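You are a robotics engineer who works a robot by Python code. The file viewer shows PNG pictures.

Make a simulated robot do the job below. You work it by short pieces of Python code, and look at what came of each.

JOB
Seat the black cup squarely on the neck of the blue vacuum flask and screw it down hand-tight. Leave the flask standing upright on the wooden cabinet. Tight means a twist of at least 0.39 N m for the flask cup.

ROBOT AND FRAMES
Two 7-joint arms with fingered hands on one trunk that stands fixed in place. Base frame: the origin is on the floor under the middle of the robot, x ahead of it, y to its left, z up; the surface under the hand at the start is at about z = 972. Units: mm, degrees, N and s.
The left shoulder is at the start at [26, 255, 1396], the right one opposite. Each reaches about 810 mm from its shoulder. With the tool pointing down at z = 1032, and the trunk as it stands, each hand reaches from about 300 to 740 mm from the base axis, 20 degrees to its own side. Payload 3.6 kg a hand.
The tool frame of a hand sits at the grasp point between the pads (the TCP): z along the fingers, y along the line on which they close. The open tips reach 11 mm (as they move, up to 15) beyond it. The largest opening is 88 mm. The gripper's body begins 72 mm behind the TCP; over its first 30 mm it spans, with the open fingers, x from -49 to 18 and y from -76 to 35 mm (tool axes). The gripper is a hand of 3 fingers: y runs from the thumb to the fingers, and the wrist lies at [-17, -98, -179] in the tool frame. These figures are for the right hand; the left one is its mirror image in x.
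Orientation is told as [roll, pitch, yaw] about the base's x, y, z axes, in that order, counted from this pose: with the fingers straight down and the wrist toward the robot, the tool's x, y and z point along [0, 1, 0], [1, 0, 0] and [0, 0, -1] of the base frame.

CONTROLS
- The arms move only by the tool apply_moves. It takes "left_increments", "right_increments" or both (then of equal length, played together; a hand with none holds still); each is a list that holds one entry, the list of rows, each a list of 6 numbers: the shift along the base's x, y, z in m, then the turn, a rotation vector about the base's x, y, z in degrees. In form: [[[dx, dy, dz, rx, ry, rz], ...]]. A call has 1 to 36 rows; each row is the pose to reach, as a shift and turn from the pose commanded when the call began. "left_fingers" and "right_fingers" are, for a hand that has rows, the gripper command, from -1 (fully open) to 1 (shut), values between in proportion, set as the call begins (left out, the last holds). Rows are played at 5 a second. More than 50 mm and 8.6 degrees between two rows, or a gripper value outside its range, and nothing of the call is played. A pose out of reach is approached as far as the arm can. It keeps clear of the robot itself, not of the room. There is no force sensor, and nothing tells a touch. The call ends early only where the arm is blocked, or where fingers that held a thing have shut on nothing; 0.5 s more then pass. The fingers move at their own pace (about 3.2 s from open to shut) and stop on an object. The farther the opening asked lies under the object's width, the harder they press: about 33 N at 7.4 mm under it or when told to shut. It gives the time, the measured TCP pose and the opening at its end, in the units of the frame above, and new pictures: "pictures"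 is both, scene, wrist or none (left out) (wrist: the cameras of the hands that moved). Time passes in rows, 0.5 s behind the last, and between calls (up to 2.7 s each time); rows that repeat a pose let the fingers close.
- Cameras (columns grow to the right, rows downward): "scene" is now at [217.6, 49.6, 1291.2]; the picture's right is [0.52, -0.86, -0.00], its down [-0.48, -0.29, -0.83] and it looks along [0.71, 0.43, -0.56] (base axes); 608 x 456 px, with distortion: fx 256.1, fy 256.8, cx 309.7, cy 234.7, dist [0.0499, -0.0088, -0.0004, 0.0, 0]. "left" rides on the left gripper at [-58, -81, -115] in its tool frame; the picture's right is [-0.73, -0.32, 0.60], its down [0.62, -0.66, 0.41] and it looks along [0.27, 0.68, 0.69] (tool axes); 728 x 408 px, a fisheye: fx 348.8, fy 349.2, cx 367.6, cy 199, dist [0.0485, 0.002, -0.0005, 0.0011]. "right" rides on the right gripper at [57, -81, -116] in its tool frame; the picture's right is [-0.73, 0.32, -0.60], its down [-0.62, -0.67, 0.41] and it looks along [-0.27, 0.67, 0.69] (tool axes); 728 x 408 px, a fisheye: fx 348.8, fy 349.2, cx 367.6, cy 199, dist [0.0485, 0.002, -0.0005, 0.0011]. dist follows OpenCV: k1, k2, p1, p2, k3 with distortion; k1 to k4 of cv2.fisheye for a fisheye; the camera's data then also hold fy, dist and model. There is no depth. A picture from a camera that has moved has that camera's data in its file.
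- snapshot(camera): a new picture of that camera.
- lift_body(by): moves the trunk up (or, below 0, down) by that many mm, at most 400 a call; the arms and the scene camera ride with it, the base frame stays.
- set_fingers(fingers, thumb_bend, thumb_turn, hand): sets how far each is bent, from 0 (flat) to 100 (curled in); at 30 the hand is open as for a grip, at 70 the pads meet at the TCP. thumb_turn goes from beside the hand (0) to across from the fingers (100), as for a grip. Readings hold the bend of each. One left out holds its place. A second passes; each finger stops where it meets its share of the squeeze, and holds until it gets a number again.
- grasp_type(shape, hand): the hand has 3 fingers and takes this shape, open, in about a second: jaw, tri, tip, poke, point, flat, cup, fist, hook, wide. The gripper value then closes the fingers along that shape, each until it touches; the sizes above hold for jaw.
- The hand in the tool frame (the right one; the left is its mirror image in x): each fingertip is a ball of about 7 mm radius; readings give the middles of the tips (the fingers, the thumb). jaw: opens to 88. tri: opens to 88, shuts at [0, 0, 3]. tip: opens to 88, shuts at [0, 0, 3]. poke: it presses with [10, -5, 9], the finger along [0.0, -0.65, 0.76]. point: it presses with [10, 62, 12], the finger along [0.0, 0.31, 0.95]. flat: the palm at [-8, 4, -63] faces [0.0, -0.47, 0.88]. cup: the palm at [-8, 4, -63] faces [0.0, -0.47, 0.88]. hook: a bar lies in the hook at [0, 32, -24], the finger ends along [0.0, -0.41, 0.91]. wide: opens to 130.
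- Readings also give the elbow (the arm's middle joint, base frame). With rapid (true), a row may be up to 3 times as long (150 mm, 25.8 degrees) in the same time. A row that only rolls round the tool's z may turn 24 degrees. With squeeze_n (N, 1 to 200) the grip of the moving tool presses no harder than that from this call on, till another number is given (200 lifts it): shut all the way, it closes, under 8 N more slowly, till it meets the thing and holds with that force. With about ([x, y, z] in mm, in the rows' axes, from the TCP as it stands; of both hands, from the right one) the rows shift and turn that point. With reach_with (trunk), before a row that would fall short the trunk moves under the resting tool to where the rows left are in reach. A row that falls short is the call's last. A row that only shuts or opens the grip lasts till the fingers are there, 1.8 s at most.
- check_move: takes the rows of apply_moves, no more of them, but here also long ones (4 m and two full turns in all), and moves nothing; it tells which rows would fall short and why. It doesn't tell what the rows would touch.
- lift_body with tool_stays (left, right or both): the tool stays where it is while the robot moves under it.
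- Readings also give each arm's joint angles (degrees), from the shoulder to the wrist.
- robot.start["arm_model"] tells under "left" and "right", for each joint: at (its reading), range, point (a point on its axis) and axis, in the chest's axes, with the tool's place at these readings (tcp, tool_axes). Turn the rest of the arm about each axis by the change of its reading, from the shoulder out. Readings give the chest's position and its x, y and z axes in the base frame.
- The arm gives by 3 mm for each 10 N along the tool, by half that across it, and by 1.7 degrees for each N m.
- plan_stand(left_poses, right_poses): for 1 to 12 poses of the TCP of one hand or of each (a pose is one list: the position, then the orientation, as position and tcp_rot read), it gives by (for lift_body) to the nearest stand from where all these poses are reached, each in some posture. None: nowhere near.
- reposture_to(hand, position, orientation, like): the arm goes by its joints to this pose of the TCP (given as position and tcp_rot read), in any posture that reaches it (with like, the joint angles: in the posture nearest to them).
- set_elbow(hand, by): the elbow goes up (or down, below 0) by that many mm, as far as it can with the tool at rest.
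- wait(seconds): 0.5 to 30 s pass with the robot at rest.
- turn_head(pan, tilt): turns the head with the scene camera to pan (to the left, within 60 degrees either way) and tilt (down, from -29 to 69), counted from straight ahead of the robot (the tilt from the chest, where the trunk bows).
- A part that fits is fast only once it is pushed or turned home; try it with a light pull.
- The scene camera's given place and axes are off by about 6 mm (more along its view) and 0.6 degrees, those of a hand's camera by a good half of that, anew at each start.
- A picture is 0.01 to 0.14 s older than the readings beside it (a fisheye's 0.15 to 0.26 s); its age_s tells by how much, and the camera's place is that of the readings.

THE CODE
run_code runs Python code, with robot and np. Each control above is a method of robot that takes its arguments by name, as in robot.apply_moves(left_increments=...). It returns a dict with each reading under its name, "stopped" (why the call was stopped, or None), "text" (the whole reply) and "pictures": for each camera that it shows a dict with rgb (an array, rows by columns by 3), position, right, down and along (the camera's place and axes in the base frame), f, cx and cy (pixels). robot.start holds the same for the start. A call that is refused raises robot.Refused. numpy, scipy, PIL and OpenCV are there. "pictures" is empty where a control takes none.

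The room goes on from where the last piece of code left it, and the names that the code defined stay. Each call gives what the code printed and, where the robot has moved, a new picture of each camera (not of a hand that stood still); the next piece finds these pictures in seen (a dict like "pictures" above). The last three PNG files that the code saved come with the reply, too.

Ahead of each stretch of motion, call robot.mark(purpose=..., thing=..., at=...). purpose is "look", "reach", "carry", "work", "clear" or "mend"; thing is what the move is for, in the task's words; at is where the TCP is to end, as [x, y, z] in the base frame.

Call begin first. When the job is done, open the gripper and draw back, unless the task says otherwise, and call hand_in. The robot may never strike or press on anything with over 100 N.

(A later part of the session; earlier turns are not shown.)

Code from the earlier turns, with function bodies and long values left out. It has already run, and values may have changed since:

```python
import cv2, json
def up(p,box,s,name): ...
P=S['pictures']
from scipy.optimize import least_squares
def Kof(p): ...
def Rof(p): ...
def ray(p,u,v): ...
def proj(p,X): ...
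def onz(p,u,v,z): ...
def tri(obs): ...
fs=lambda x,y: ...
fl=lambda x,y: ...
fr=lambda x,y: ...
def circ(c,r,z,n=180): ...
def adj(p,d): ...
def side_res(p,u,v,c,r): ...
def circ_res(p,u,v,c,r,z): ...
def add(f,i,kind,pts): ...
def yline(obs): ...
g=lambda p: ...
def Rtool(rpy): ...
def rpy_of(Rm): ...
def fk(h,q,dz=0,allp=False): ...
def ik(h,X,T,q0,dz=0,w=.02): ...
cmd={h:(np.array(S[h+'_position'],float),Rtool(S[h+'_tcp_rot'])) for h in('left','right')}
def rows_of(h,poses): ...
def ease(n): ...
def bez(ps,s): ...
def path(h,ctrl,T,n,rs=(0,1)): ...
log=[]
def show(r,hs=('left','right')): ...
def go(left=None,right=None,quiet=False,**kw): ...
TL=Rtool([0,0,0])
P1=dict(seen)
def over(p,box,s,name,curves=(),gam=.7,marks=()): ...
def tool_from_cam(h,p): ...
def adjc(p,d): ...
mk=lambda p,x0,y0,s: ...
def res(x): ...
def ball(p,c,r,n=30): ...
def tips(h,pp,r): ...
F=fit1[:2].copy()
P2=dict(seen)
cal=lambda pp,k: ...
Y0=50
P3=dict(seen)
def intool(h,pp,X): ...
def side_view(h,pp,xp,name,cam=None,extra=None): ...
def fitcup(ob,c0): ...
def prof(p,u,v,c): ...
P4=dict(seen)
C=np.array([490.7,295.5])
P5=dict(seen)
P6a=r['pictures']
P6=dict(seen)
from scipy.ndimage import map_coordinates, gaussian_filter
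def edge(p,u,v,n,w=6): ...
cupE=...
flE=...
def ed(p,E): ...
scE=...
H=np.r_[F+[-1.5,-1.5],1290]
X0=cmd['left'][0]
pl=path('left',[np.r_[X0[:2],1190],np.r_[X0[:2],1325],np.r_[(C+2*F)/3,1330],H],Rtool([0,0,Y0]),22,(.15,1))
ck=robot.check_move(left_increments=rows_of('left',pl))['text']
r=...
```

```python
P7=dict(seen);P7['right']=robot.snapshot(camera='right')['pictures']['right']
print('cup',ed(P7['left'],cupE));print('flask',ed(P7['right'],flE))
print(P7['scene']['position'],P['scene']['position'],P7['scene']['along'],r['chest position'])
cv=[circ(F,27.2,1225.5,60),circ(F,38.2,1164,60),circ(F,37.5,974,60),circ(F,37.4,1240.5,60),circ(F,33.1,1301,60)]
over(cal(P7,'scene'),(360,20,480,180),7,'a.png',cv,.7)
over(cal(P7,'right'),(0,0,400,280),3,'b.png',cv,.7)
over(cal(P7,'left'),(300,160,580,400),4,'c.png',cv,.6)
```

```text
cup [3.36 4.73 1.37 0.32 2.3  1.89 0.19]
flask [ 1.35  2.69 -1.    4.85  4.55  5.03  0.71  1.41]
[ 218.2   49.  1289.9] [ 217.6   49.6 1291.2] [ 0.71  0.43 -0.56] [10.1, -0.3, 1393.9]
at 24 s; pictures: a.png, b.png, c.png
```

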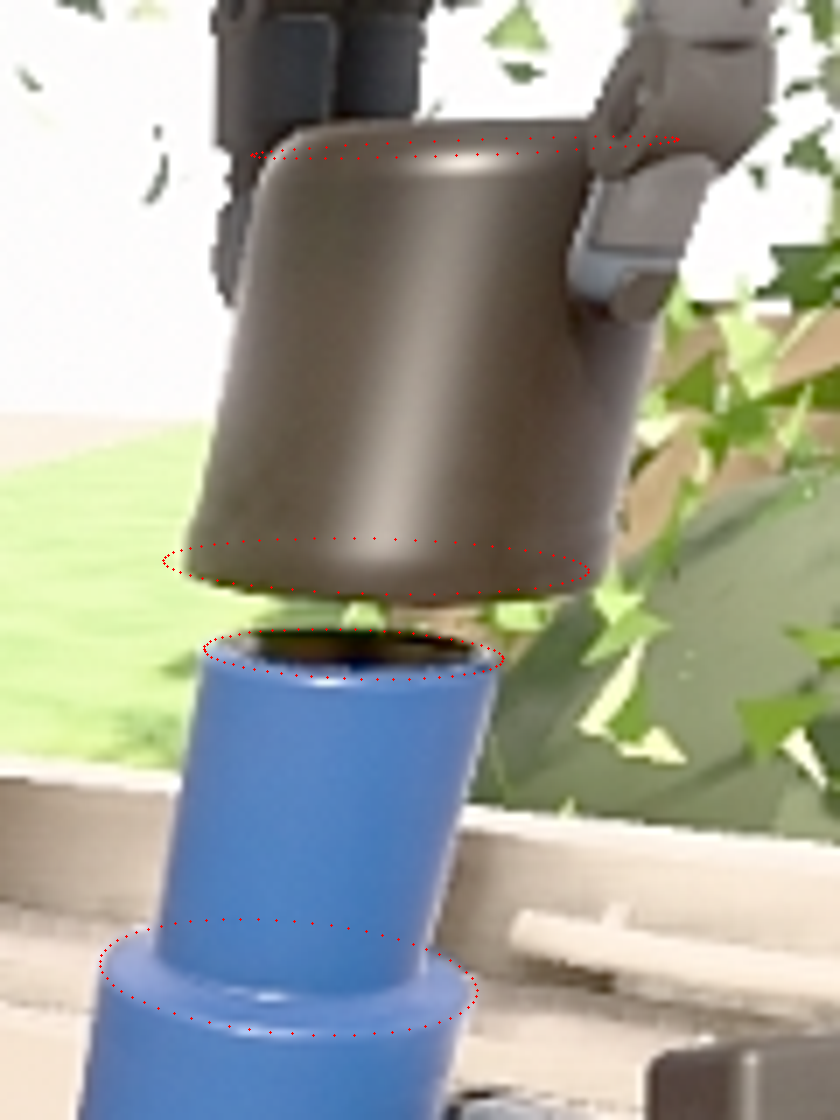

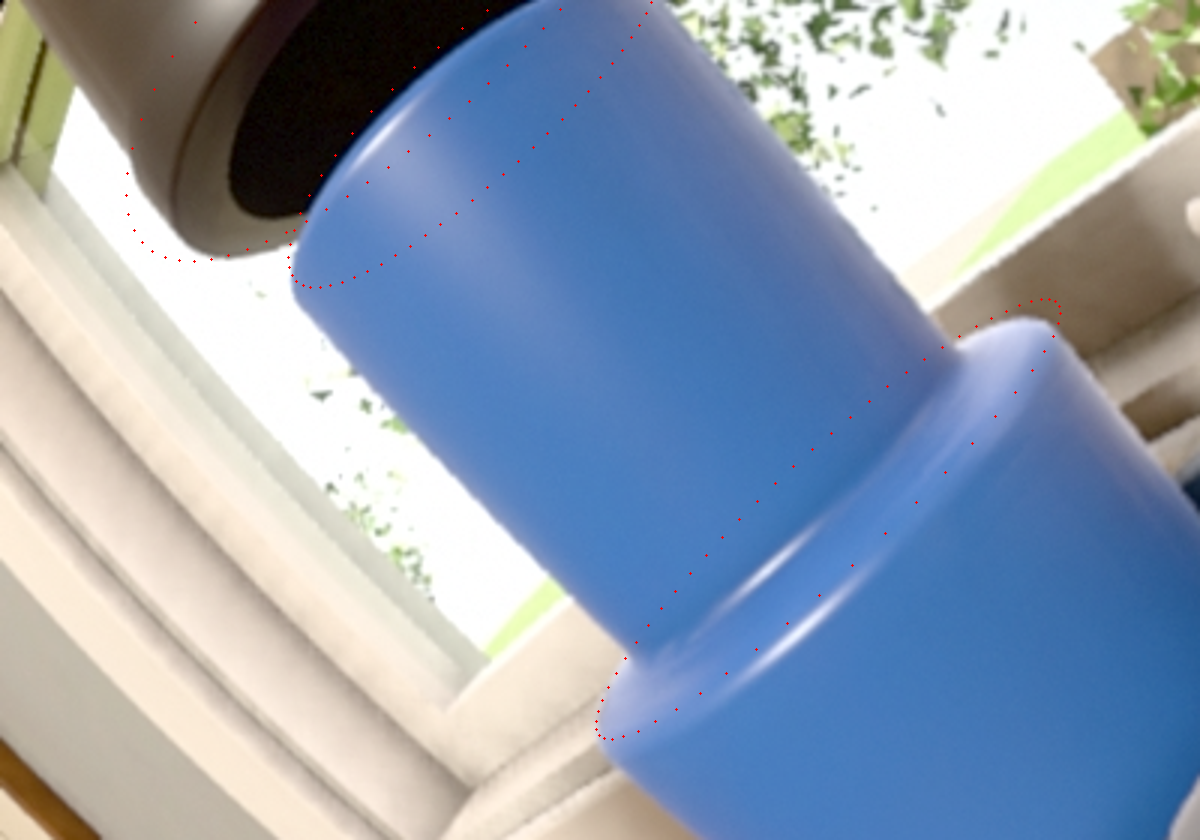

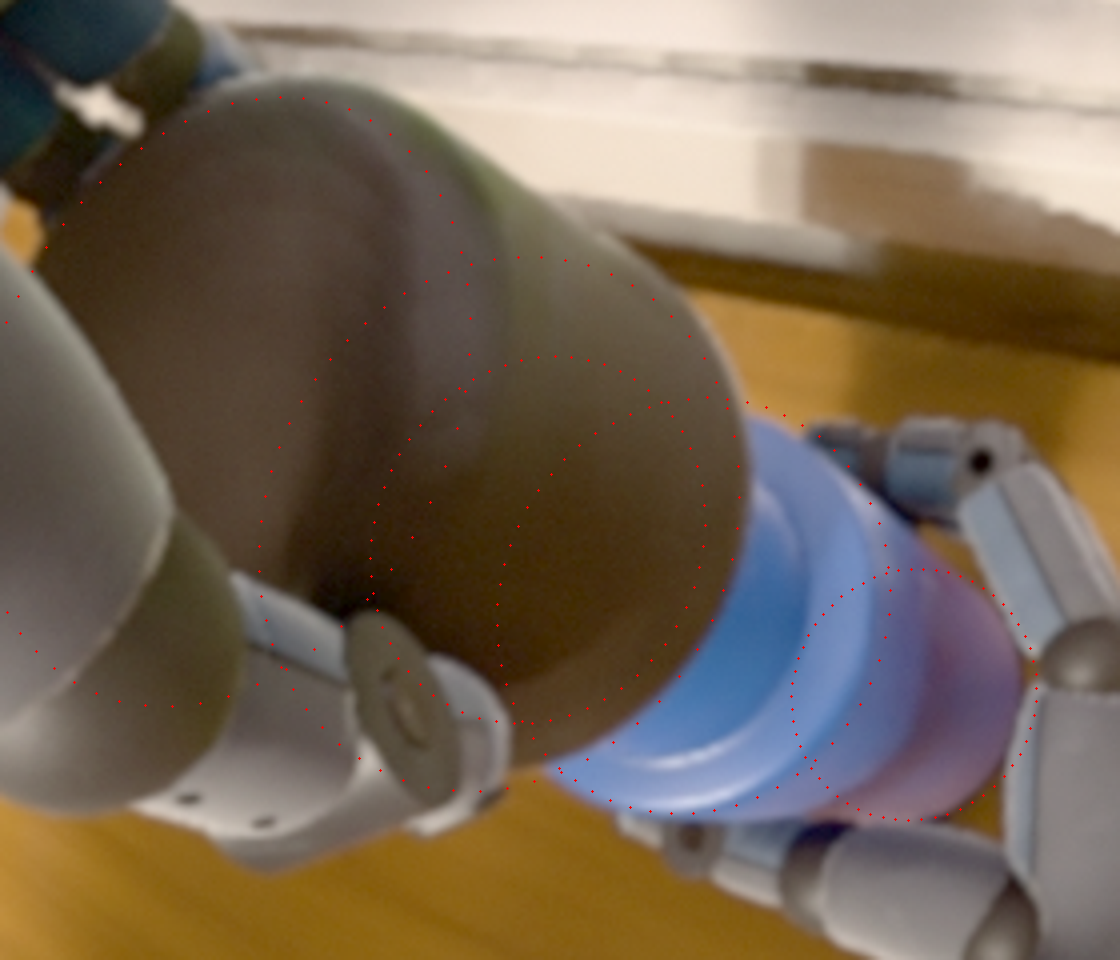

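```python
def sdf2(poly,q):
    a=poly[:-1];e=poly[1:]-a; w=q[:,None]-a[None]; t=np.clip((w*e).sum(2)/(e*e).sum(1),0,1); d=w-t[...,None]*e; D=np.linalg.norm(d,axis=2); i=D.argmin(1); k=np.arange(len(q))
    return D[k,i]*np.sign(d[k,i,0]*e[i,1]-d[k,i,1]*e[i,0])
def fil(r,h,f): return [(r-f+f*np.cos(a),h-f+f*np.sin(a)) for a in np.linspace(0,np.pi/2,6)]
def cupprof(rb=37.4,rm=35.6,rt=34.2,h=64.5,f=6): return np.array([(-1,0),(rb-.5,0),(rb,.5),(rb,7),(rm,16)]+fil(rt,h,f)+[(-1,h)])
def flprof(Rb=38.2,Rn=27.2,hs=191.5,ht=252.5): return np.array([(-1,0),(Rb-3,0),(Rb,3)]+fil(Rb,hs,3.5)+[(Rn,hs+.5)]+fil(Rn,ht,2)+[(-1,ht)])
def axis_of(t): a=np.array([np.radians(t[0]),np.radians(t[1]),1]);return a/np.linalg.norm(a)
def sil(p,uvs,base,ax,poly):
    out=[];mid=base+ax*poly[:,1].max()/2;Lh=poly[:,1].max()/2+45
    for u,v in uvs:
        d=ray(p,u,v);t0=(mid-p['position'])@d;w=Lh
        for it in range(3):
            ts=t0+np.linspace(-w,w,41 if it==0 else 13);X=p['position']+ts[:,None]*d-base;h=X@ax;rr=np.linalg.norm(X-h[:,None]*ax,axis=1)
            D=sdf2(poly,np.c_[rr,h]);i=D.argmin();t0=ts[i];w=ts[1]-ts[0]
        out.append(D[i]/t0*p['f'])
    return out
def uv(x0,y0,s,l): return [(x0+x/s-.5,y0+y/s-.5) for x,y in l]
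O7={'scene':(uv(360,20,7,[(258,190),(238,300),(212,440),(187,545),(260,592),(440,605),(560,597),(612,555),(633,450),(655,345),(450,119),(560,118),(285,138)]),
             uv(360,20,7,[(197,690),(178,800),(158,910),(492,700),(462,820),(432,930),(95,990),(80,1100),(468,1030),(447,1105),(270,630),(440,636)])+[(362.5,240),(403.5,250),(381,270.5)]),
    'right':(uv(0,0,3,[(35,25),(78,88),(118,140),(140,190),(170,228),(215,256),(275,249)]),
             uv(0,0,3,[(310,322),(400,420),(500,525),(610,635),(680,20),(800,165),(920,302),(325,180),(400,94),(490,24),(1085,365),(1130,422),(625,772),(690,835),(1000,324)])),
    'left':(uv(300,160,4,[(70,215),(170,112),(300,72),(400,95),(480,152),(620,238),(690,295),(735,385),(750,480),(728,590),(670,685),(600,738),(530,767)]),
            uv(300,160,4,[(780,425),(880,497),(580,790),(1022,690),(985,775)]))}
def fitboth(pp,O,x0,free=False):
    def f(x):
        r=[]
        for j,(k,(oc,of)) in enumerate(O.items()):
            q=adjc(cal(pp,k),x[10+6*j:16+6*j])
            r+=sil(q,oc,x[:3],axis_of(x[3:5]),CP_)+sil(q,of,x[5:8],axis_of(x[8:10]),FP_)
        r=list(np.array(r)/.5)
        for j in range(len(O)): r+=list(x[10+6*j:13+6*j]/1.3)+list(x[13+6*j:16+6*j]/.2)
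        return np.array(r+[(x[7]-973)/1,x[8]/.5,x[9]/.5])
    s=least_squares(f,np.r_[x0,np.zeros(6*len(O))],loss='soft_l1',jac=lambda x:np.array([(f(x+e*.05)-f(x-e*.05))/.1 for e in np.eye(len(x))]).T,max_nfev=12)
    print('res',s.fun[:-3-6*len(O)]*.5);print('cup',s.x[:5],'flask',s.x[5:10],'neck top',s.x[5:8]+axis_of(s.x[8:10])*252.5);print(s.x[10:].reshape(-1,6));return s.x
CP_=cupprof();FP_=flprof()
x7=fitboth(P7,O7,np.r_[617,132,1240,0,0,F,973,0,0])
```

```text
res [ 0.17  0.16  0.22  0.02 -0.08  0.33  0.28 -0.53 -0.08 -0.41  0.04 -0.3
  0.38 -0.47 -0.27  0.07  0.31  0.3  -0.02 -0.1  -0.12  0.24  0.1   0.44
  0.44 -0.2  -0.86  0.5   0.5   0.44 -2.23 -0.9  -0.71  2.64  3.73  1.4
  0.98  0.87  0.93 -0.68 -1.43 -0.25  0.71  0.23 -0.16 -1.41 -1.29 -0.27
  1.33 -0.21 -3.04 -0.83 -0.24  0.33  0.36  2.39  1.92 -0.45 -0.64 -0.69
 -0.53 -1.27 -1.07 -2.41 -0.3   2.22  0.29  1.11]
cup [ 618.11  132.62 1239.62    0.14    0.34] flask [617.14 136.32 973.33  -0.2    0.18] neck top [ 616.25  137.12 1225.82]
[[-0.01 -0.03 -0.    0.11 -0.1   0.1 ]
 [ 0.18  0.02 -0.6   0.3  -0.06 -0.19]
 [ 0.19  0.46 -0.28 -0.62  0.43 -0.34]]
at 24 s; pictures: none, as the robot has not moved
```

```python
X=cmd['left'][0]+[-1.7,4.3,-10.5]
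robot.mark(purpose='carry',thing='black cup onto the neck of the flask',at=list(map(float,X)))
r=go(path('left',[X],cmd['left'][1],3))
P8=None
```

```text
t 25.4 stopped None
left [615.2, 139.9, 1278.3] [0.0, -0.1, 49.9] gap 65.1 [39.0, 42.0, 99.0] [[-10.0, 42.2, 3.6], [10.3, 42.2, 2.8], [0.2, -40.1, 2.2]] [90.9, 9.7, -76.2, 62.7, 45.3, -107.1, 92.3]
right [617.9, 135.7, 1104.1] [77.8, 0.2, -12.9] gap 76.0 [42.0, 33.0, 99.0] [[10.2, 38.2, 4.0], [-10.0, 37.8, 3.8], [-0.2, -45.8, 1.9]] [44.7, -9.0, -47.8, 44.9, -146.9, 2.9, -104.3]
at 25 s; pictures: scene, left
```

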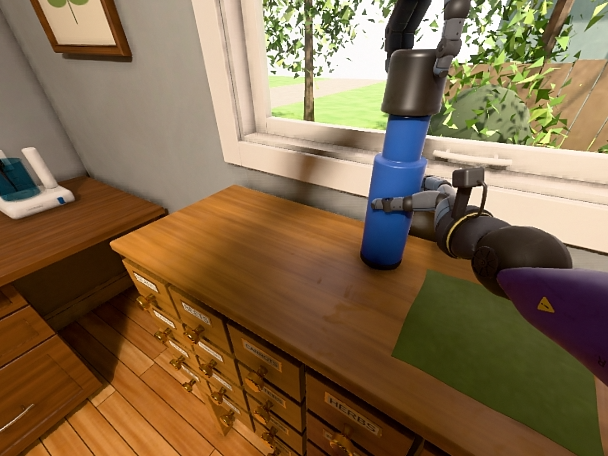

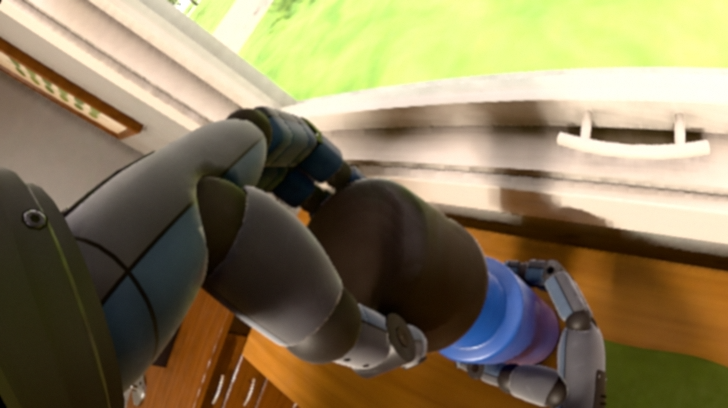

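```python
def grab():
    pp=dict(seen);pp['right']=robot.snapshot(camera='right')['pictures']['right'];return pp
P8=grab()
print('cup',ed(P8['left'],cupE));print('flask',ed(P8['right'],flE))
N=np.array([616.3,137.1])
over(cal(P8,'scene'),(360,30,480,180),7,'a.png',[],.7)
over(cal(P8,'right'),(20,0,340,200),4,'b.png',[],.55)
```

```text
cup [3.67 3.17 1.41 0.21 1.92 1.7  0.18]
flask [ 1.42  2.68 -1.    5.04  4.54  5.05  0.73  1.31]
at 25 s; pictures: a.png, b.png
```

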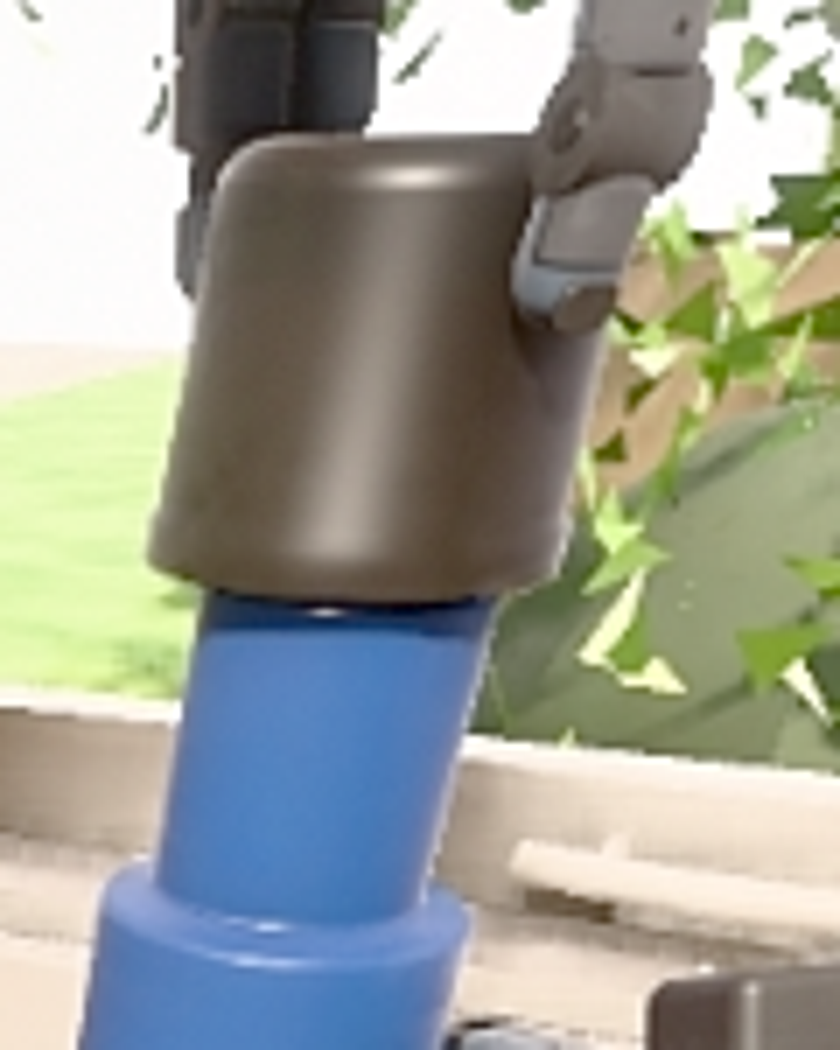

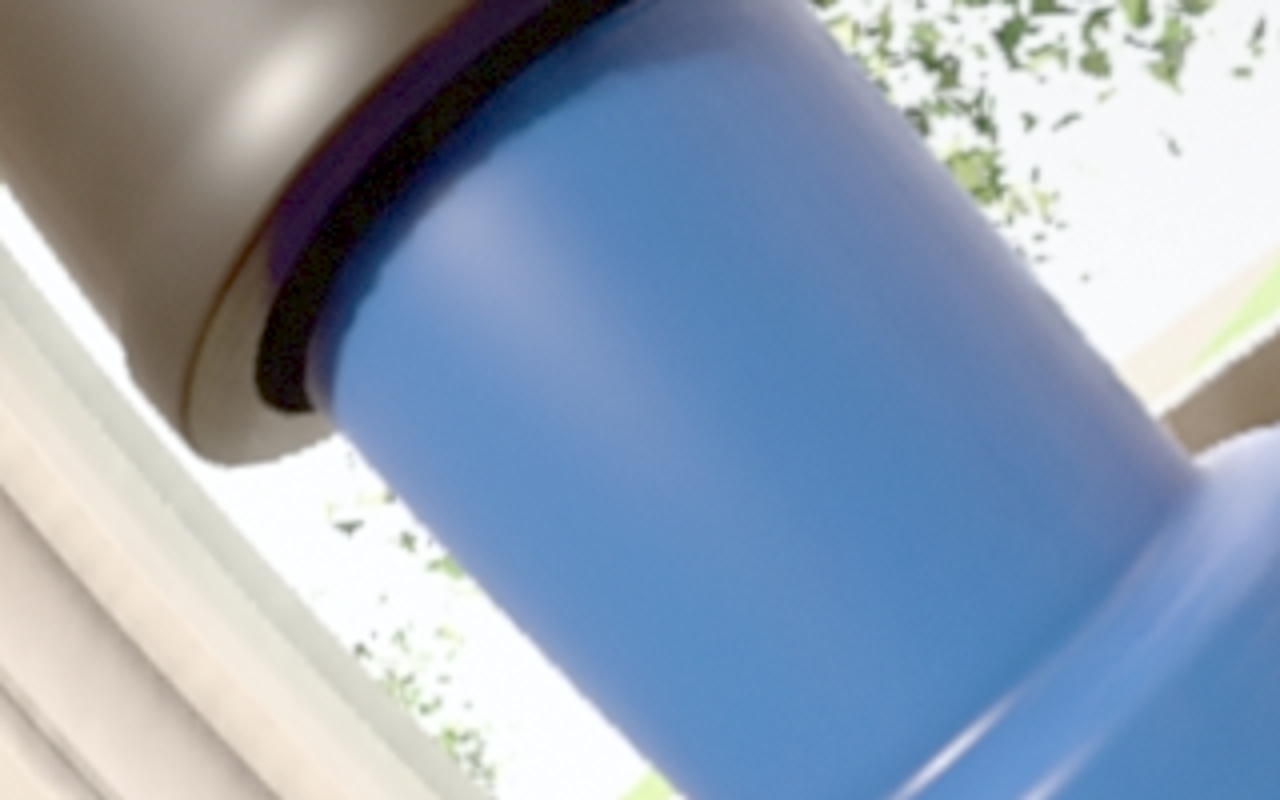

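```python
X=cmd['left'][0]+[0,0,-48]
robot.mark(purpose='carry',thing='black cup onto the neck of the flask',at=list(map(float,X)))
r=go(path('left',[X],cmd['left'][1],10))
QR=cal(P8,'right')
def cupz(p):
    q=dict(QR,rgb=p['rgb']);im=p['rgb'].astype(float);b=(im[...,2]-im[...,0]);out=[]
    w=q['position'][:2]-N;a0=np.arctan2(w[1],w[0])
    for da in(-.35,0,.35):
        zs=np.arange(1215,1150,-.1);Xs=np.c_[np.tile(N+37.4*np.array([np.cos(a0+da),np.sin(a0+da)]),(len(zs),1)),zs];u=proj(q,Xs)
        v=map_coordinates(b,[u[:,1],u[:,0]],order=1);out.append(zs[np.argmax(v>30)])
    return np.array(out)
def status():
    pp={k:robot.snapshot(camera=k)['pictures'][k] for k in('left','right')}
    print('cup in hand',ed(pp['left'],cupE),'\nflask',ed(pp['right'],flE[3:7]),'cup z',cupz(pp['right']),'cmd',cmd['left'][0],rpy_of(cmd['left'][1]));return pp
P9=status()
over(P9['right'],(80,20,420,300),3,'b.png',[],.6)
```

```text
t 27.7 stopped None
left [612.4, 139.1, 1231.1] [0.2, 0.0, 49.9] gap 67.7 [39.0, 39.0, 99.0] [[-10.0, 42.2, 3.6], [10.3, 42.2, 2.8], [-0.5, -40.0, 3.2]] [85.9, 10.5, -77.2, 64.4, 42.8, -104.4, 94.9]
right [618.0, 135.8, 1104.0] [77.8, 0.2, -12.8] gap 76.1 [43.0, 34.0, 99.0] [[10.5, 36.9, 3.8], [-9.9, 37.0, 4.1], [-0.2, -45.8, 1.9]] [44.8, -9.0, -47.8, 44.8, -146.9, 2.9, -104.3]
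cup in hand [4.12 3.38 3.68 3.75 3.49 3.34 1.42] 
flask [4.9  5.11 5.18 0.64] cup z [1184.3 1181.7 1184.4] cmd [ 614.16  138.96 1231.5 ] [ 0.  0. 50.]
at 28 s; pictures: scene, left, b.png
```

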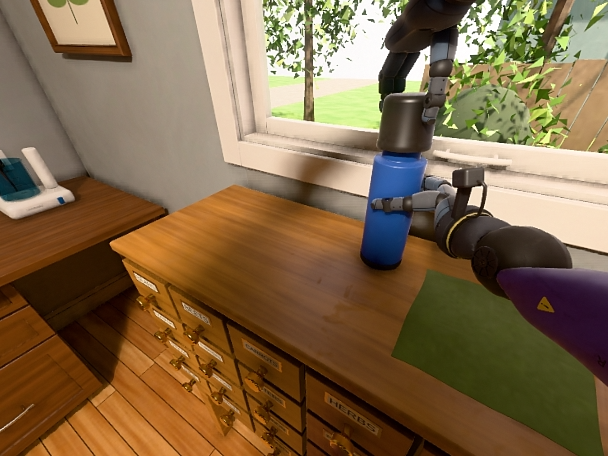

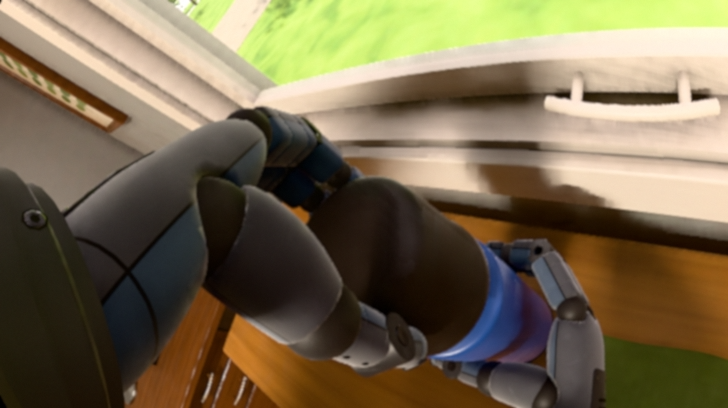

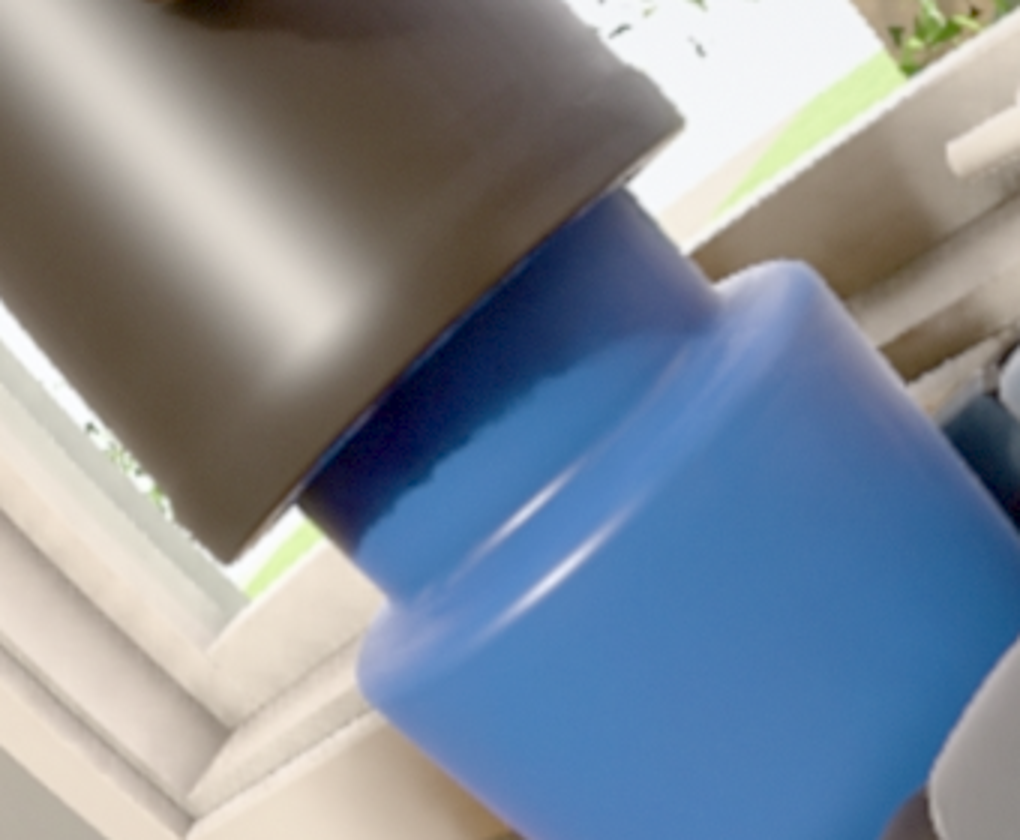

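```python
P9['scene']=seen['scene']
def silpts(p,base,ax,poly,n=120):
    e1=np.cross(ax,[0,1,0]);e1/=np.linalg.norm(e1);e2=np.cross(ax,e1);a=np.linspace(0,2*np.pi,90)
    m=np.zeros((p['rgb'].shape[0]*4,p['rgb'].shape[1]*4),np.uint8)
    dense=np.vstack([np.linspace(poly[i],poly[i+1],max(2,int(np.linalg.norm(poly[i]-poly[i+1])/4))) for i in range(1,len(poly)-2)])
    prev=None
    for rr,h in dense:
        q=((proj(p,base+ax*h+rr*(np.outer(np.cos(a),e1)+np.outer(np.sin(a),e2)))+.5)*4-.5).round().astype(np.int32)
        if prev is not None: cv2.fillConvexPoly(m,cv2.convexHull(np.vstack([q,prev])),255)
        prev=q
    c=max(cv2.findContours(m,cv2.RETR_EXTERNAL,cv2.CHAIN_APPROX_NONE)[0],key=len)[:,0]
    return (c[::max(1,len(c)//n)]+.5)/4-.5
D7=dict(zip(O7,x7[10:].reshape(-1,6)))
b=np.r_[616.4,137,1181.1]
for k,box,s_,nm in(('scene',(360,60,480,200),7,'a.png'),('right',(0,0,400,280),3,'b.png'),('left',(290,160,560,400),4,'c.png')):
    q=adjc(cal(P9,k),D7[k]) if k=='left' else dict(adjc(cal(P7,k),D7[k]),rgb=P9[k]['rgb'])
    over(q,box,s_,nm,[],.55,marks=np.vstack([silpts(q,b,axis_of([.14,.34]),CP_),silpts(q,x7[5:8],axis_of(x7[8:10]),FP_)]))
```

```text
at 28 s; pictures: a.png, b.png, c.png
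```

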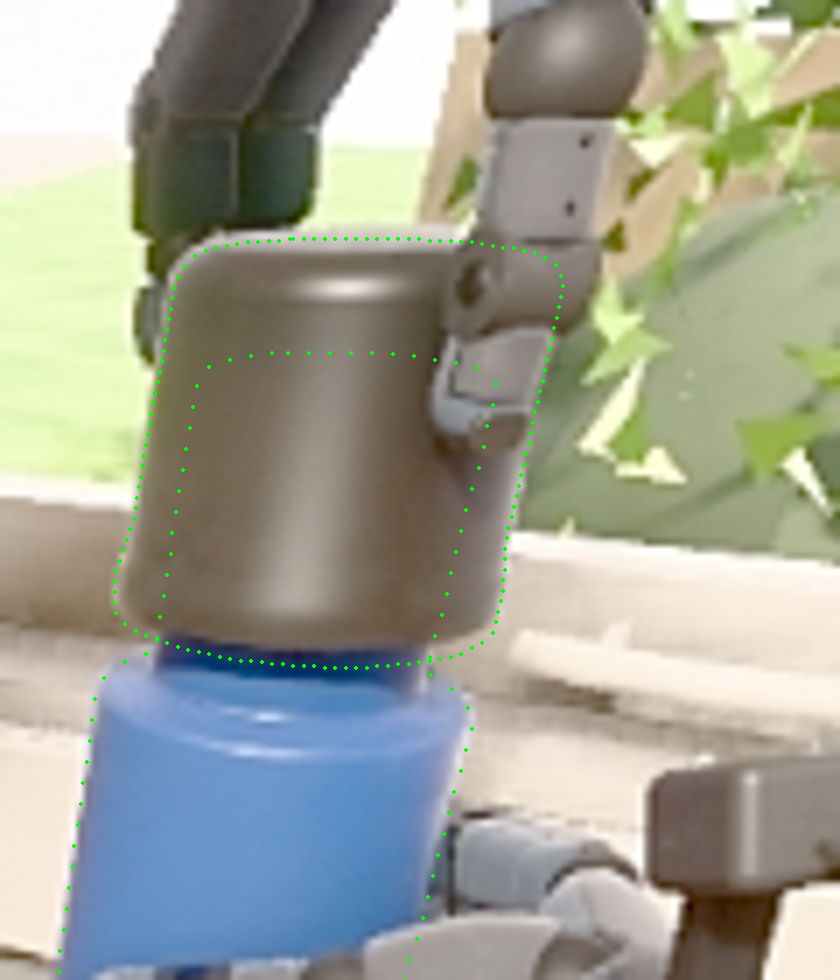

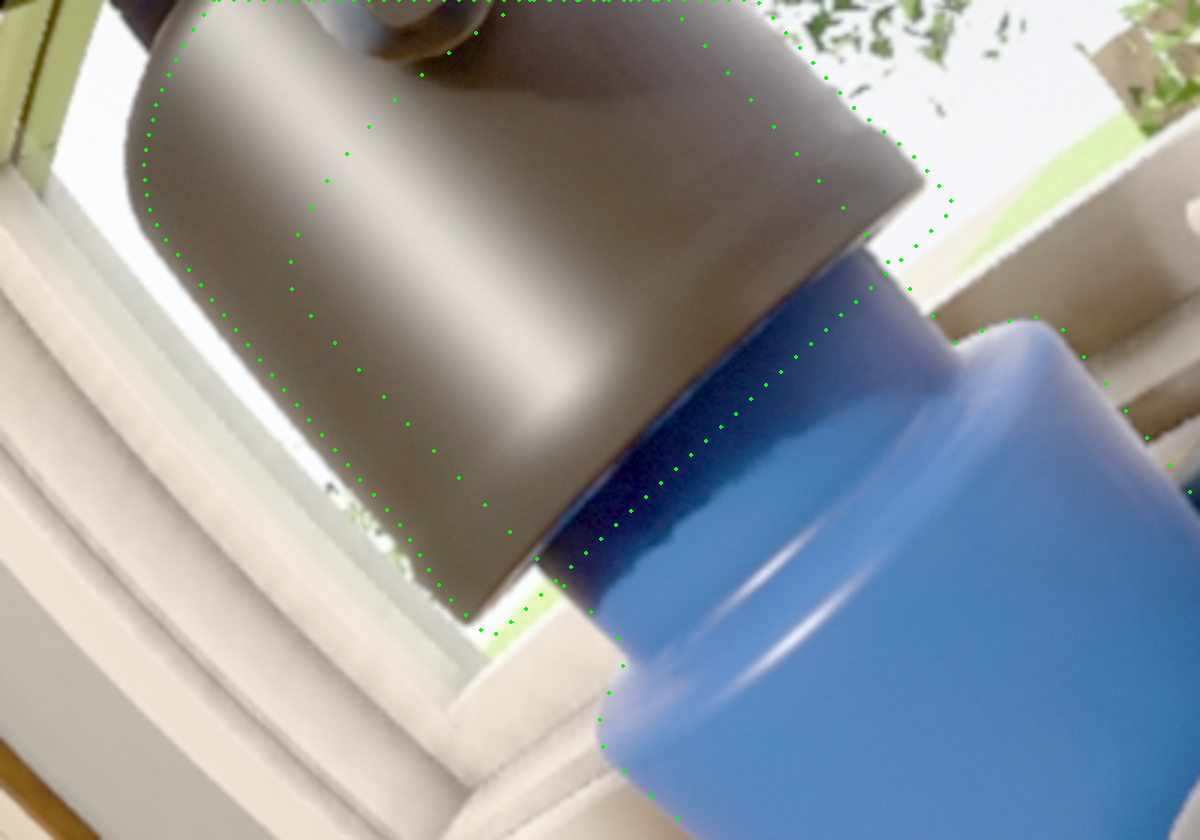

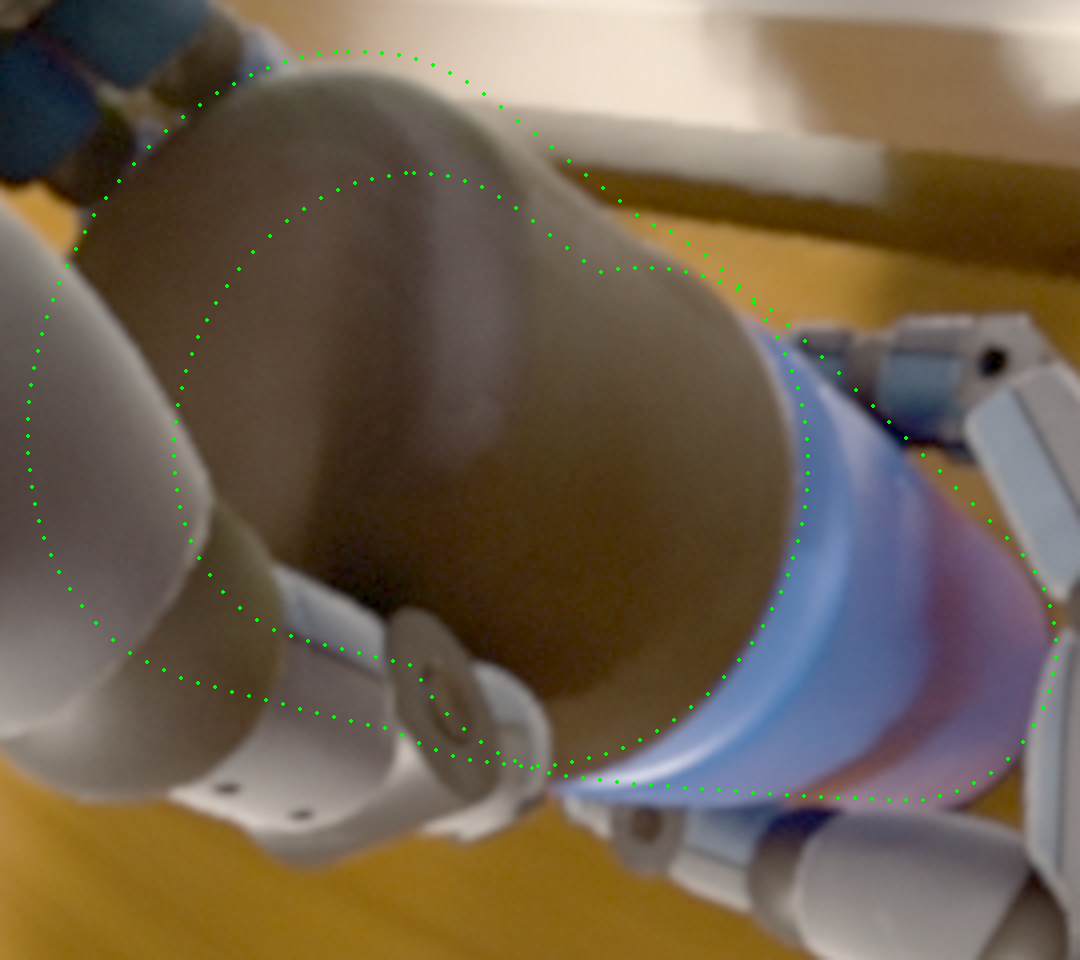

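```python
OFF=np.array([-1.3,1.2,0])
AX=(cmd['left'][0]+cmd['left'][1]@OFF)[:2]
def arc(y1,z1,n,ax=None,lin=False):
    X0,T0=cmd['left'];y0=rpy_of(T0)[2];a0=(X0+T0@OFF)[:2];a1=AX if ax is None else ax
    v=np.ones(n)
    if n>3: v[0]=v[-1]=.55
    ss=np.cumsum(v)/v.sum();out=[]
    for s in ss:
        T=Rtool([0,0,y0+(y1-y0)*s]);out.append((np.r_[a0+(a1-a0)*s,X0[2]+(z1-X0[2])*s]-T@OFF,T))
    return out
pl=arc(-70,cmd['left'][0][2]-1.5,16)
ck=robot.check_move(left_increments=rows_of('left',pl))['text'];print(ck,AX)
def cupz(p):
    q=dict(QR,rgb=p['rgb']);im=p['rgb'].astype(float);b=(im[...,2]-im[...,0]);out=[]
    w=q['position'][:2]-N;a0=np.arctan2(w[1],w[0])
    for da in(-.35,0,.35):
        zs=np.arange(1192,1150,-.05);v=0
        for dd in np.linspace(-.08,.08,9):
            u=proj(q,np.c_[np.tile(N+37.4*np.array([np.cos(a0+da+dd),np.sin(a0+da+dd)]),(len(zs),1)),zs]);v=v+map_coordinates(b,[u[:,1],u[:,0]],order=1)/9
        out.append(zs[np.argmax(v>10)])
    return np.array(out)
print(cupz(P9['right']))
if ck.startswith('every'):
    robot.mark(purpose='work',thing='black cup (screw it down)',at=list(map(float,pl[-1][0])))
    r=go(pl);P10=status()
    over(P10['right'],(0,0,560,408),2,'b.png',[],.6)
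```

```text
every row is in reach
left fingertips at the last pose, as now bent (base frame): [[621.0, 98.0, 1227.0], [640.0, 105.0, 1227.0], [603.0, 179.0, 1227.0]] [615.93 139.04]
[1184.7  1185.   1184.95]
t 31.4 stopped None
left [617.7, 141.0, 1229.9] [0.2, -0.5, -70.1] gap 68.1 [39.0, 39.0, 98.0] [[-10.0, 42.2, 3.6], [10.3, 42.2, 2.8], [-0.9, -40.3, 2.7]] [81.7, 19.9, -63.1, 49.9, 93.8, -74.8, -45.4]
right [617.4, 136.7, 1103.3] [77.8, 0.2, -12.9] gap 75.7 [43.0, 34.0, 99.0] [[10.5, 36.9, 3.8], [-9.9, 37.0, 4.1], [-0.2, -45.8, 1.9]] [45.0, -9.1, -48.3, 44.0, -146.6, 2.2, -104.1]
cup in hand [4.83 4.75 2.63 1.12 3.53 5.03 1.8 ] 
flask [5.25 5.28 5.26 0.47] cup z [1180.15 1179.75 1179.2 ] cmd [ 616.74  140.62 1230.  ] [  0.   0. -70.]
at 31 s; pictures: scene, left, b.png
```

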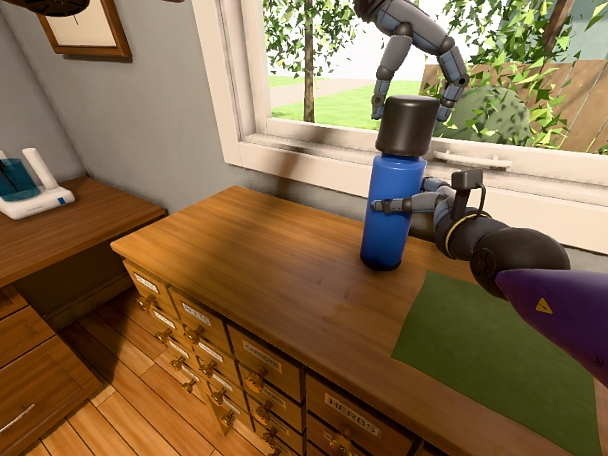

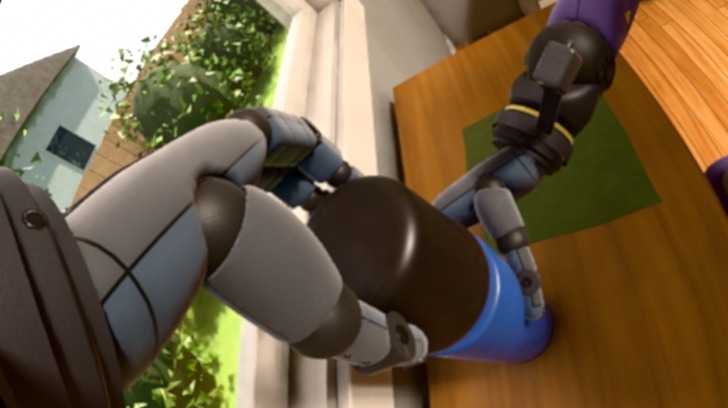

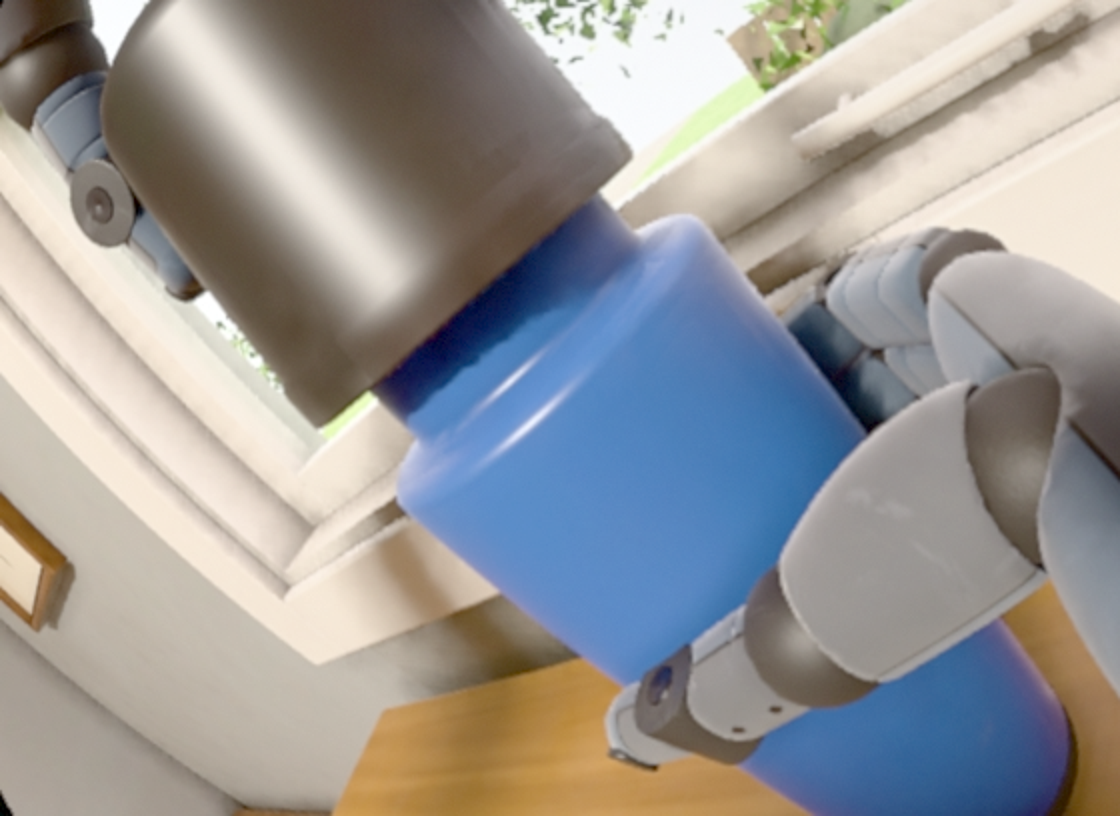

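```python
P10['scene']=seen['scene']
QS={k:adjc(cal(P7,k),D7[k]) for k in('scene','right')}
def cupprof(rb=37.4,rm=35.8,rt=34.2,h=64.5,f=6): return np.array([(-1,0),(rb-.5,0),(rb,.5),(rb,7.5),(rm+.3,9.5)]+fil(rt,h,f)+[(-1,h)])
def autopts(q,b,t,poly,ok,w,n=90):
    c=silpts(q,b,axis_of(t),poly,n*3);out=[]
    for i in range(0,len(c),3):
        u,v=c[i];tg=c[(i+1)%len(c)]-c[i-1];nn=np.array([tg[1],-tg[0]]);nn/=np.linalg.norm(nn)+1e-9
        if v<w+2 or not ok(u,v): continue
        s_,g_=edge(q,u,v,nn,w)
        if g_>6 and abs(s_)<w-.7: out.append((u+s_*nn[0],v+s_*nn[1]))
    return out
def fitcup5(pp,x0,draw=False,shape=False,ws=(9,4)):
    x=np.array(x0,float)
    for w in ws:
        ob={}
        for k in QS:
            q=dict(QS[k],rgb=pp[k]['rgb']);ob[k]=(q,autopts(q,x[:3],x[3:5],CP_,lambda u,v:True,w if k=='right' else 2.5,50 if k=='right' else 30))
        def f(x):
            pr=cupprof(*x[5:10]) if len(x)>5 else CP_
            return np.concatenate([np.array(sil(q,o,x[:3],axis_of(x[3:5]),pr))/(.6 if k=='right' else .3) for k,(q,o) in ob.items()])
        if shape and len(x)==5: x=np.r_[x,37.4,35.8,34.2,64.5,6]
        s=least_squares(f,x,loss='cauchy',jac=lambda x:(lambda f0:np.array([(f(x+e*.05)-f0)/.05 for e in np.eye(len(x))]).T)(f(x)),max_nfev=14);x=s.x
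    if draw:
        for k,box,s_,nm in(('scene',(360,60,480,200),7,'a.png'),('right',(0,0,400,280),3,'b.png')): over(ob[k][0],box,s_,nm,[],.55,marks=silpts(ob[k][0],x[:3],axis_of(x[3:5]),cupprof(*x[5:10])))
    print('cup pose',x,'median res',np.median(abs(s.fun)));return x
CP_=cupprof()
c9=fitcup5(P9,[616,137,1184,0,0],shape=True)
c10=fitcup5(P10,[616,137,1181,0,-1],True,shape=True)
```

```text
cup pose [ 614.4   136.56 1184.26    0.01    1.19   37.08   35.55   33.89   64.09
    6.99] median res 0.5501790871917451
cup pose [ 614.52  137.93 1179.93    1.98   -0.86   37.02   35.73   33.49   64.8
    6.25] median res 0.46331060159495613
at 31 s; pictures: a.png, b.png
```

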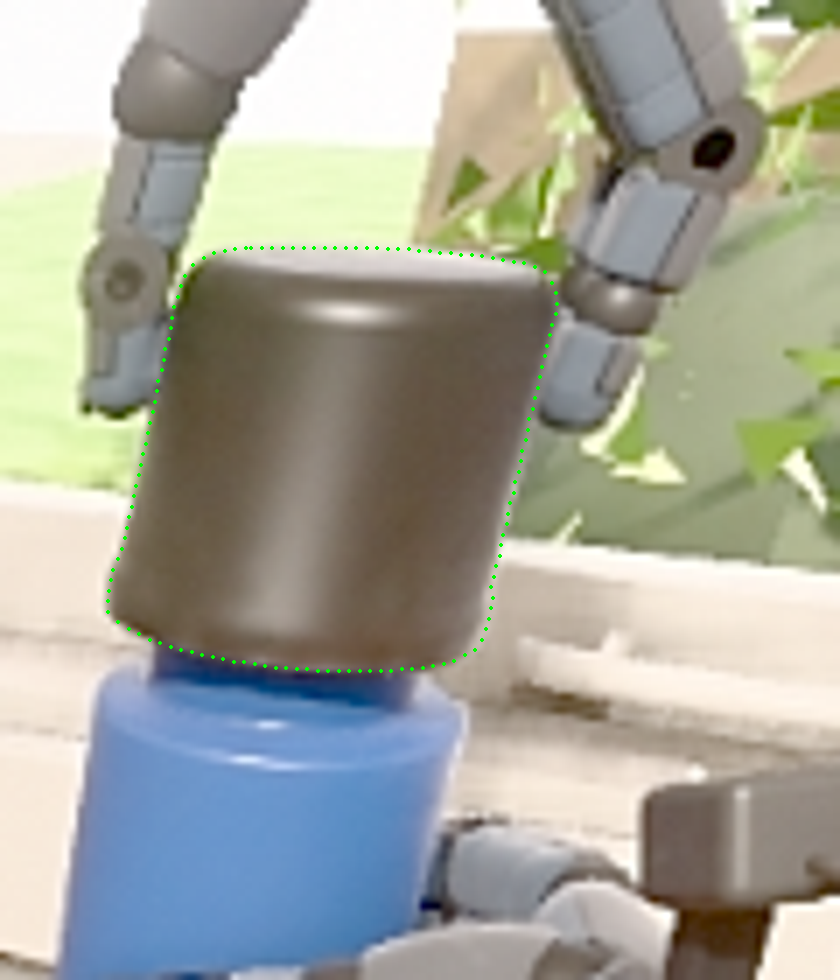

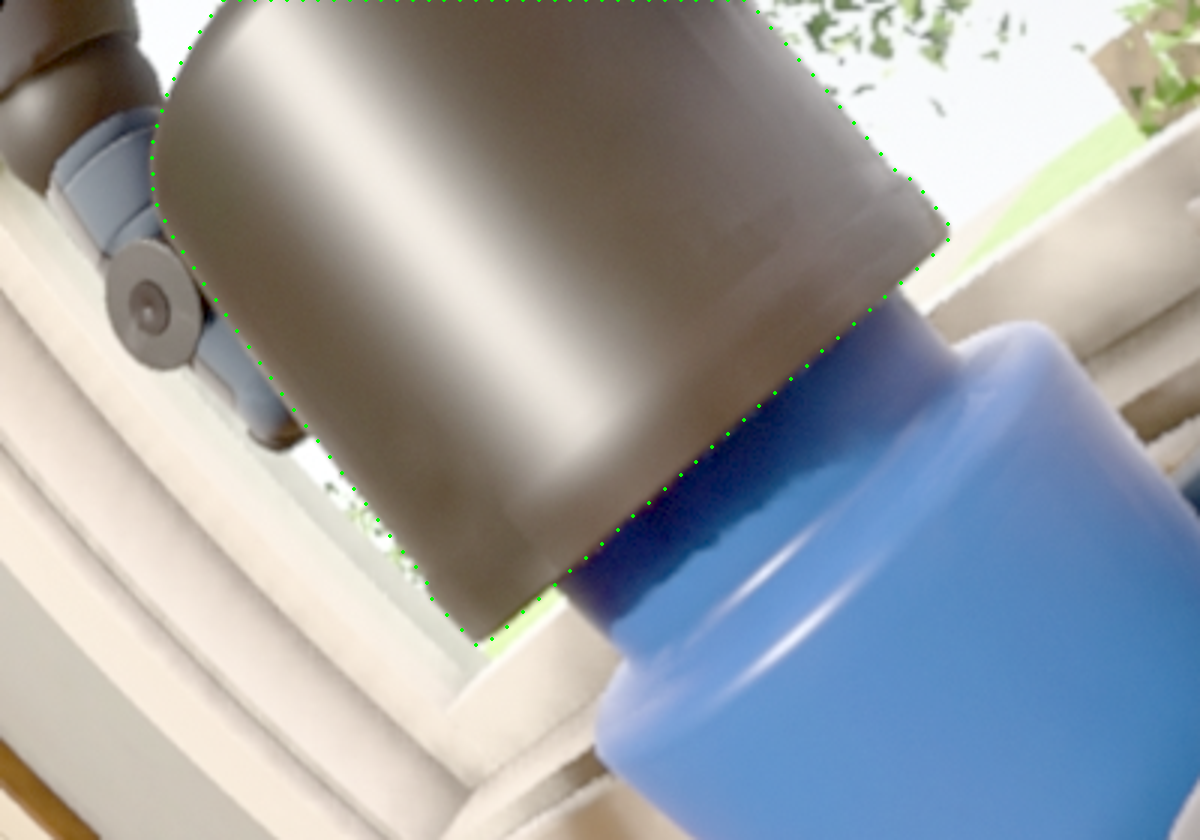

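```python
CP_=cupprof(37.1,35.65,33.7,64.5,6.6)
def knz(pp,rr,u,v,side):
    X0=np.array(rr['left_position']);T=Rtool(rr['left_tcp_rot']);K=X0+T@[side*9,-41,-15]
    q=cal(pp,'scene');d=ray(q,u,v);t=((K[:2]-q['position'][:2])@d[:2])/(d[:2]@d[:2]);return q['position']+t*d,K,q['position'],rr['chest position']
print(knz(P7,log[-4],*uv(360,20,7,[(630,98)])[0],1));print(knz(P8,log[-3],*uv(360,30,7,[(570,122)])[0],1));print(knz(P9,log[-2],*uv(360,60,7,[(467,280)])[0],1));print(knz(P10,log[-1],*uv(360,60,7,[(122,280)])[0],-1))
QL=cal(P5,'left');X5,T5=tool_from_cam('left',P5['left'])
def inhand(p,x0=None,draw=None):
    x=np.r_[C,973,0,0] if x0 is None else x0;q=dict(QL,rgb=p['rgb'])
    for w in(7,3.5):
        o=autopts(q,x[:3],x[3:5],CP_,lambda u,v:(u>432) or (v<222 and u>308),w,70)
        f=lambda x:np.array(sil(q,o,x[:3],axis_of(x[3:5]),CP_))/.5
        s=least_squares(f,x,loss='cauchy',jac=lambda x:(lambda f0:np.array([(f(x+e*.05)-f0)/.05 for e in np.eye(len(x))]).T)(f(x)),max_nfev=15);x=s.x
    a=T5.T@axis_of(x[3:5]);b=T5.T@(x[:3]-X5)
    print('base in tool',b,'tilt',np.degrees(a[:2]),'axis at tips',(b+a*47)[:2],np.median(abs(s.fun)).round(2));return x
for pp in(P2,P5,P6,P7,P8,P9,P10): inhand(pp['left'])
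```

```text
(array([ 583.16,  106.22, 1304.86]), array([ 582.9 ,  107.92, 1305.19]), array([ 219.17,   50.27, 1289.01]), [10.1, -0.3, 1393.9])
(array([ 582.43,  111.08, 1294.27]), array([ 581.89,  114.32, 1293.23]), array([ 219.27,   50.27, 1289.01]), [10.2, -0.3, 1393.9])
(array([ 579.33,  112.41, 1246.44]), array([ 579.15,  113.5 , 1246.13]), array([ 219.37,   50.17, 1289.01]), [10.3, -0.4, 1393.9])
(array([ 595.13,  176.77, 1243.71]), array([ 595.19,  176.59, 1244.51]), array([ 219.07,   50.57, 1291.21]), [10.9, 0.8, 1395.1])
base in tool [-1.34  1.69 45.2 ] tilt [-1.45 -1.4 ] axis at tips [-2.53  0.55] 0.34
base in tool [ 0.12  3.96 50.06] tilt [-1.06 -3.  ] axis at tips [-0.75  1.5 ] 0.19
base in tool [-1.02  2.64 47.96] tilt [-0.5  -2.08] axis at tips [-1.43  0.94] 0.33
base in tool [-1.69  2.34 47.41] tilt [-1.62 -4.03] axis at tips [-3.03 -0.96] 0.48
base in tool [-1.82  2.45 47.92] tilt [-1.22 -3.43] axis at tips [-2.82 -0.37] 0.51
base in tool [-1.95 -0.1  46.26] tilt [-0.81 -0.09] axis at tips [-2.62 -0.18] 0.66
base in tool [-3.15  0.72 45.98] tilt [ 0.07 -0.31] axis at tips [-3.09  0.46] 0.22
at 31 s; pictures: none, as the robot has not moved
```

```python
X=cmd['left'][0]+[-.7,0,-3]
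robot.mark(purpose='work',thing='black cup (press it onto the thread)',at=list(map(float,X)))
r=go(path('left',[X],cmd['left'][1],2));P11=status();inhand(P11['left'])
```

```text
t 32.1 stopped None
left [615.8, 141.2, 1228.5] [0.1, -0.4, -69.9] gap 68.0 [38.0, 41.0, 98.0] [[-10.1, 43.2, 4.0], [9.5, 42.9, 4.0], [-0.8, -39.1, 3.3]] [81.3, 20.2, -63.1, 50.4, 93.6, -74.5, -45.2]
right [617.3, 136.9, 1103.3] [77.9, 0.0, -13.0] gap 75.7 [43.0, 34.0, 99.0] [[10.5, 36.9, 3.8], [-9.9, 37.0, 4.1], [-0.2, -45.8, 1.9]] [45.0, -9.2, -48.3, 43.9, -146.6, 2.2, -104.2]
cup in hand [4.4  4.86 1.87 0.37 4.03 5.23 1.75] 
flask [5.1  5.3  5.21 1.36] cup z [1178.4 1178.1 1177.5] cmd [ 616.04  140.62 1227.  ] [  0.   0. -70.]
base in tool [-3.14  1.27 46.77] tilt [0.2 0.5] axis at tips [-2.97  1.68] 0.26
at 32 s; pictures: scene
```

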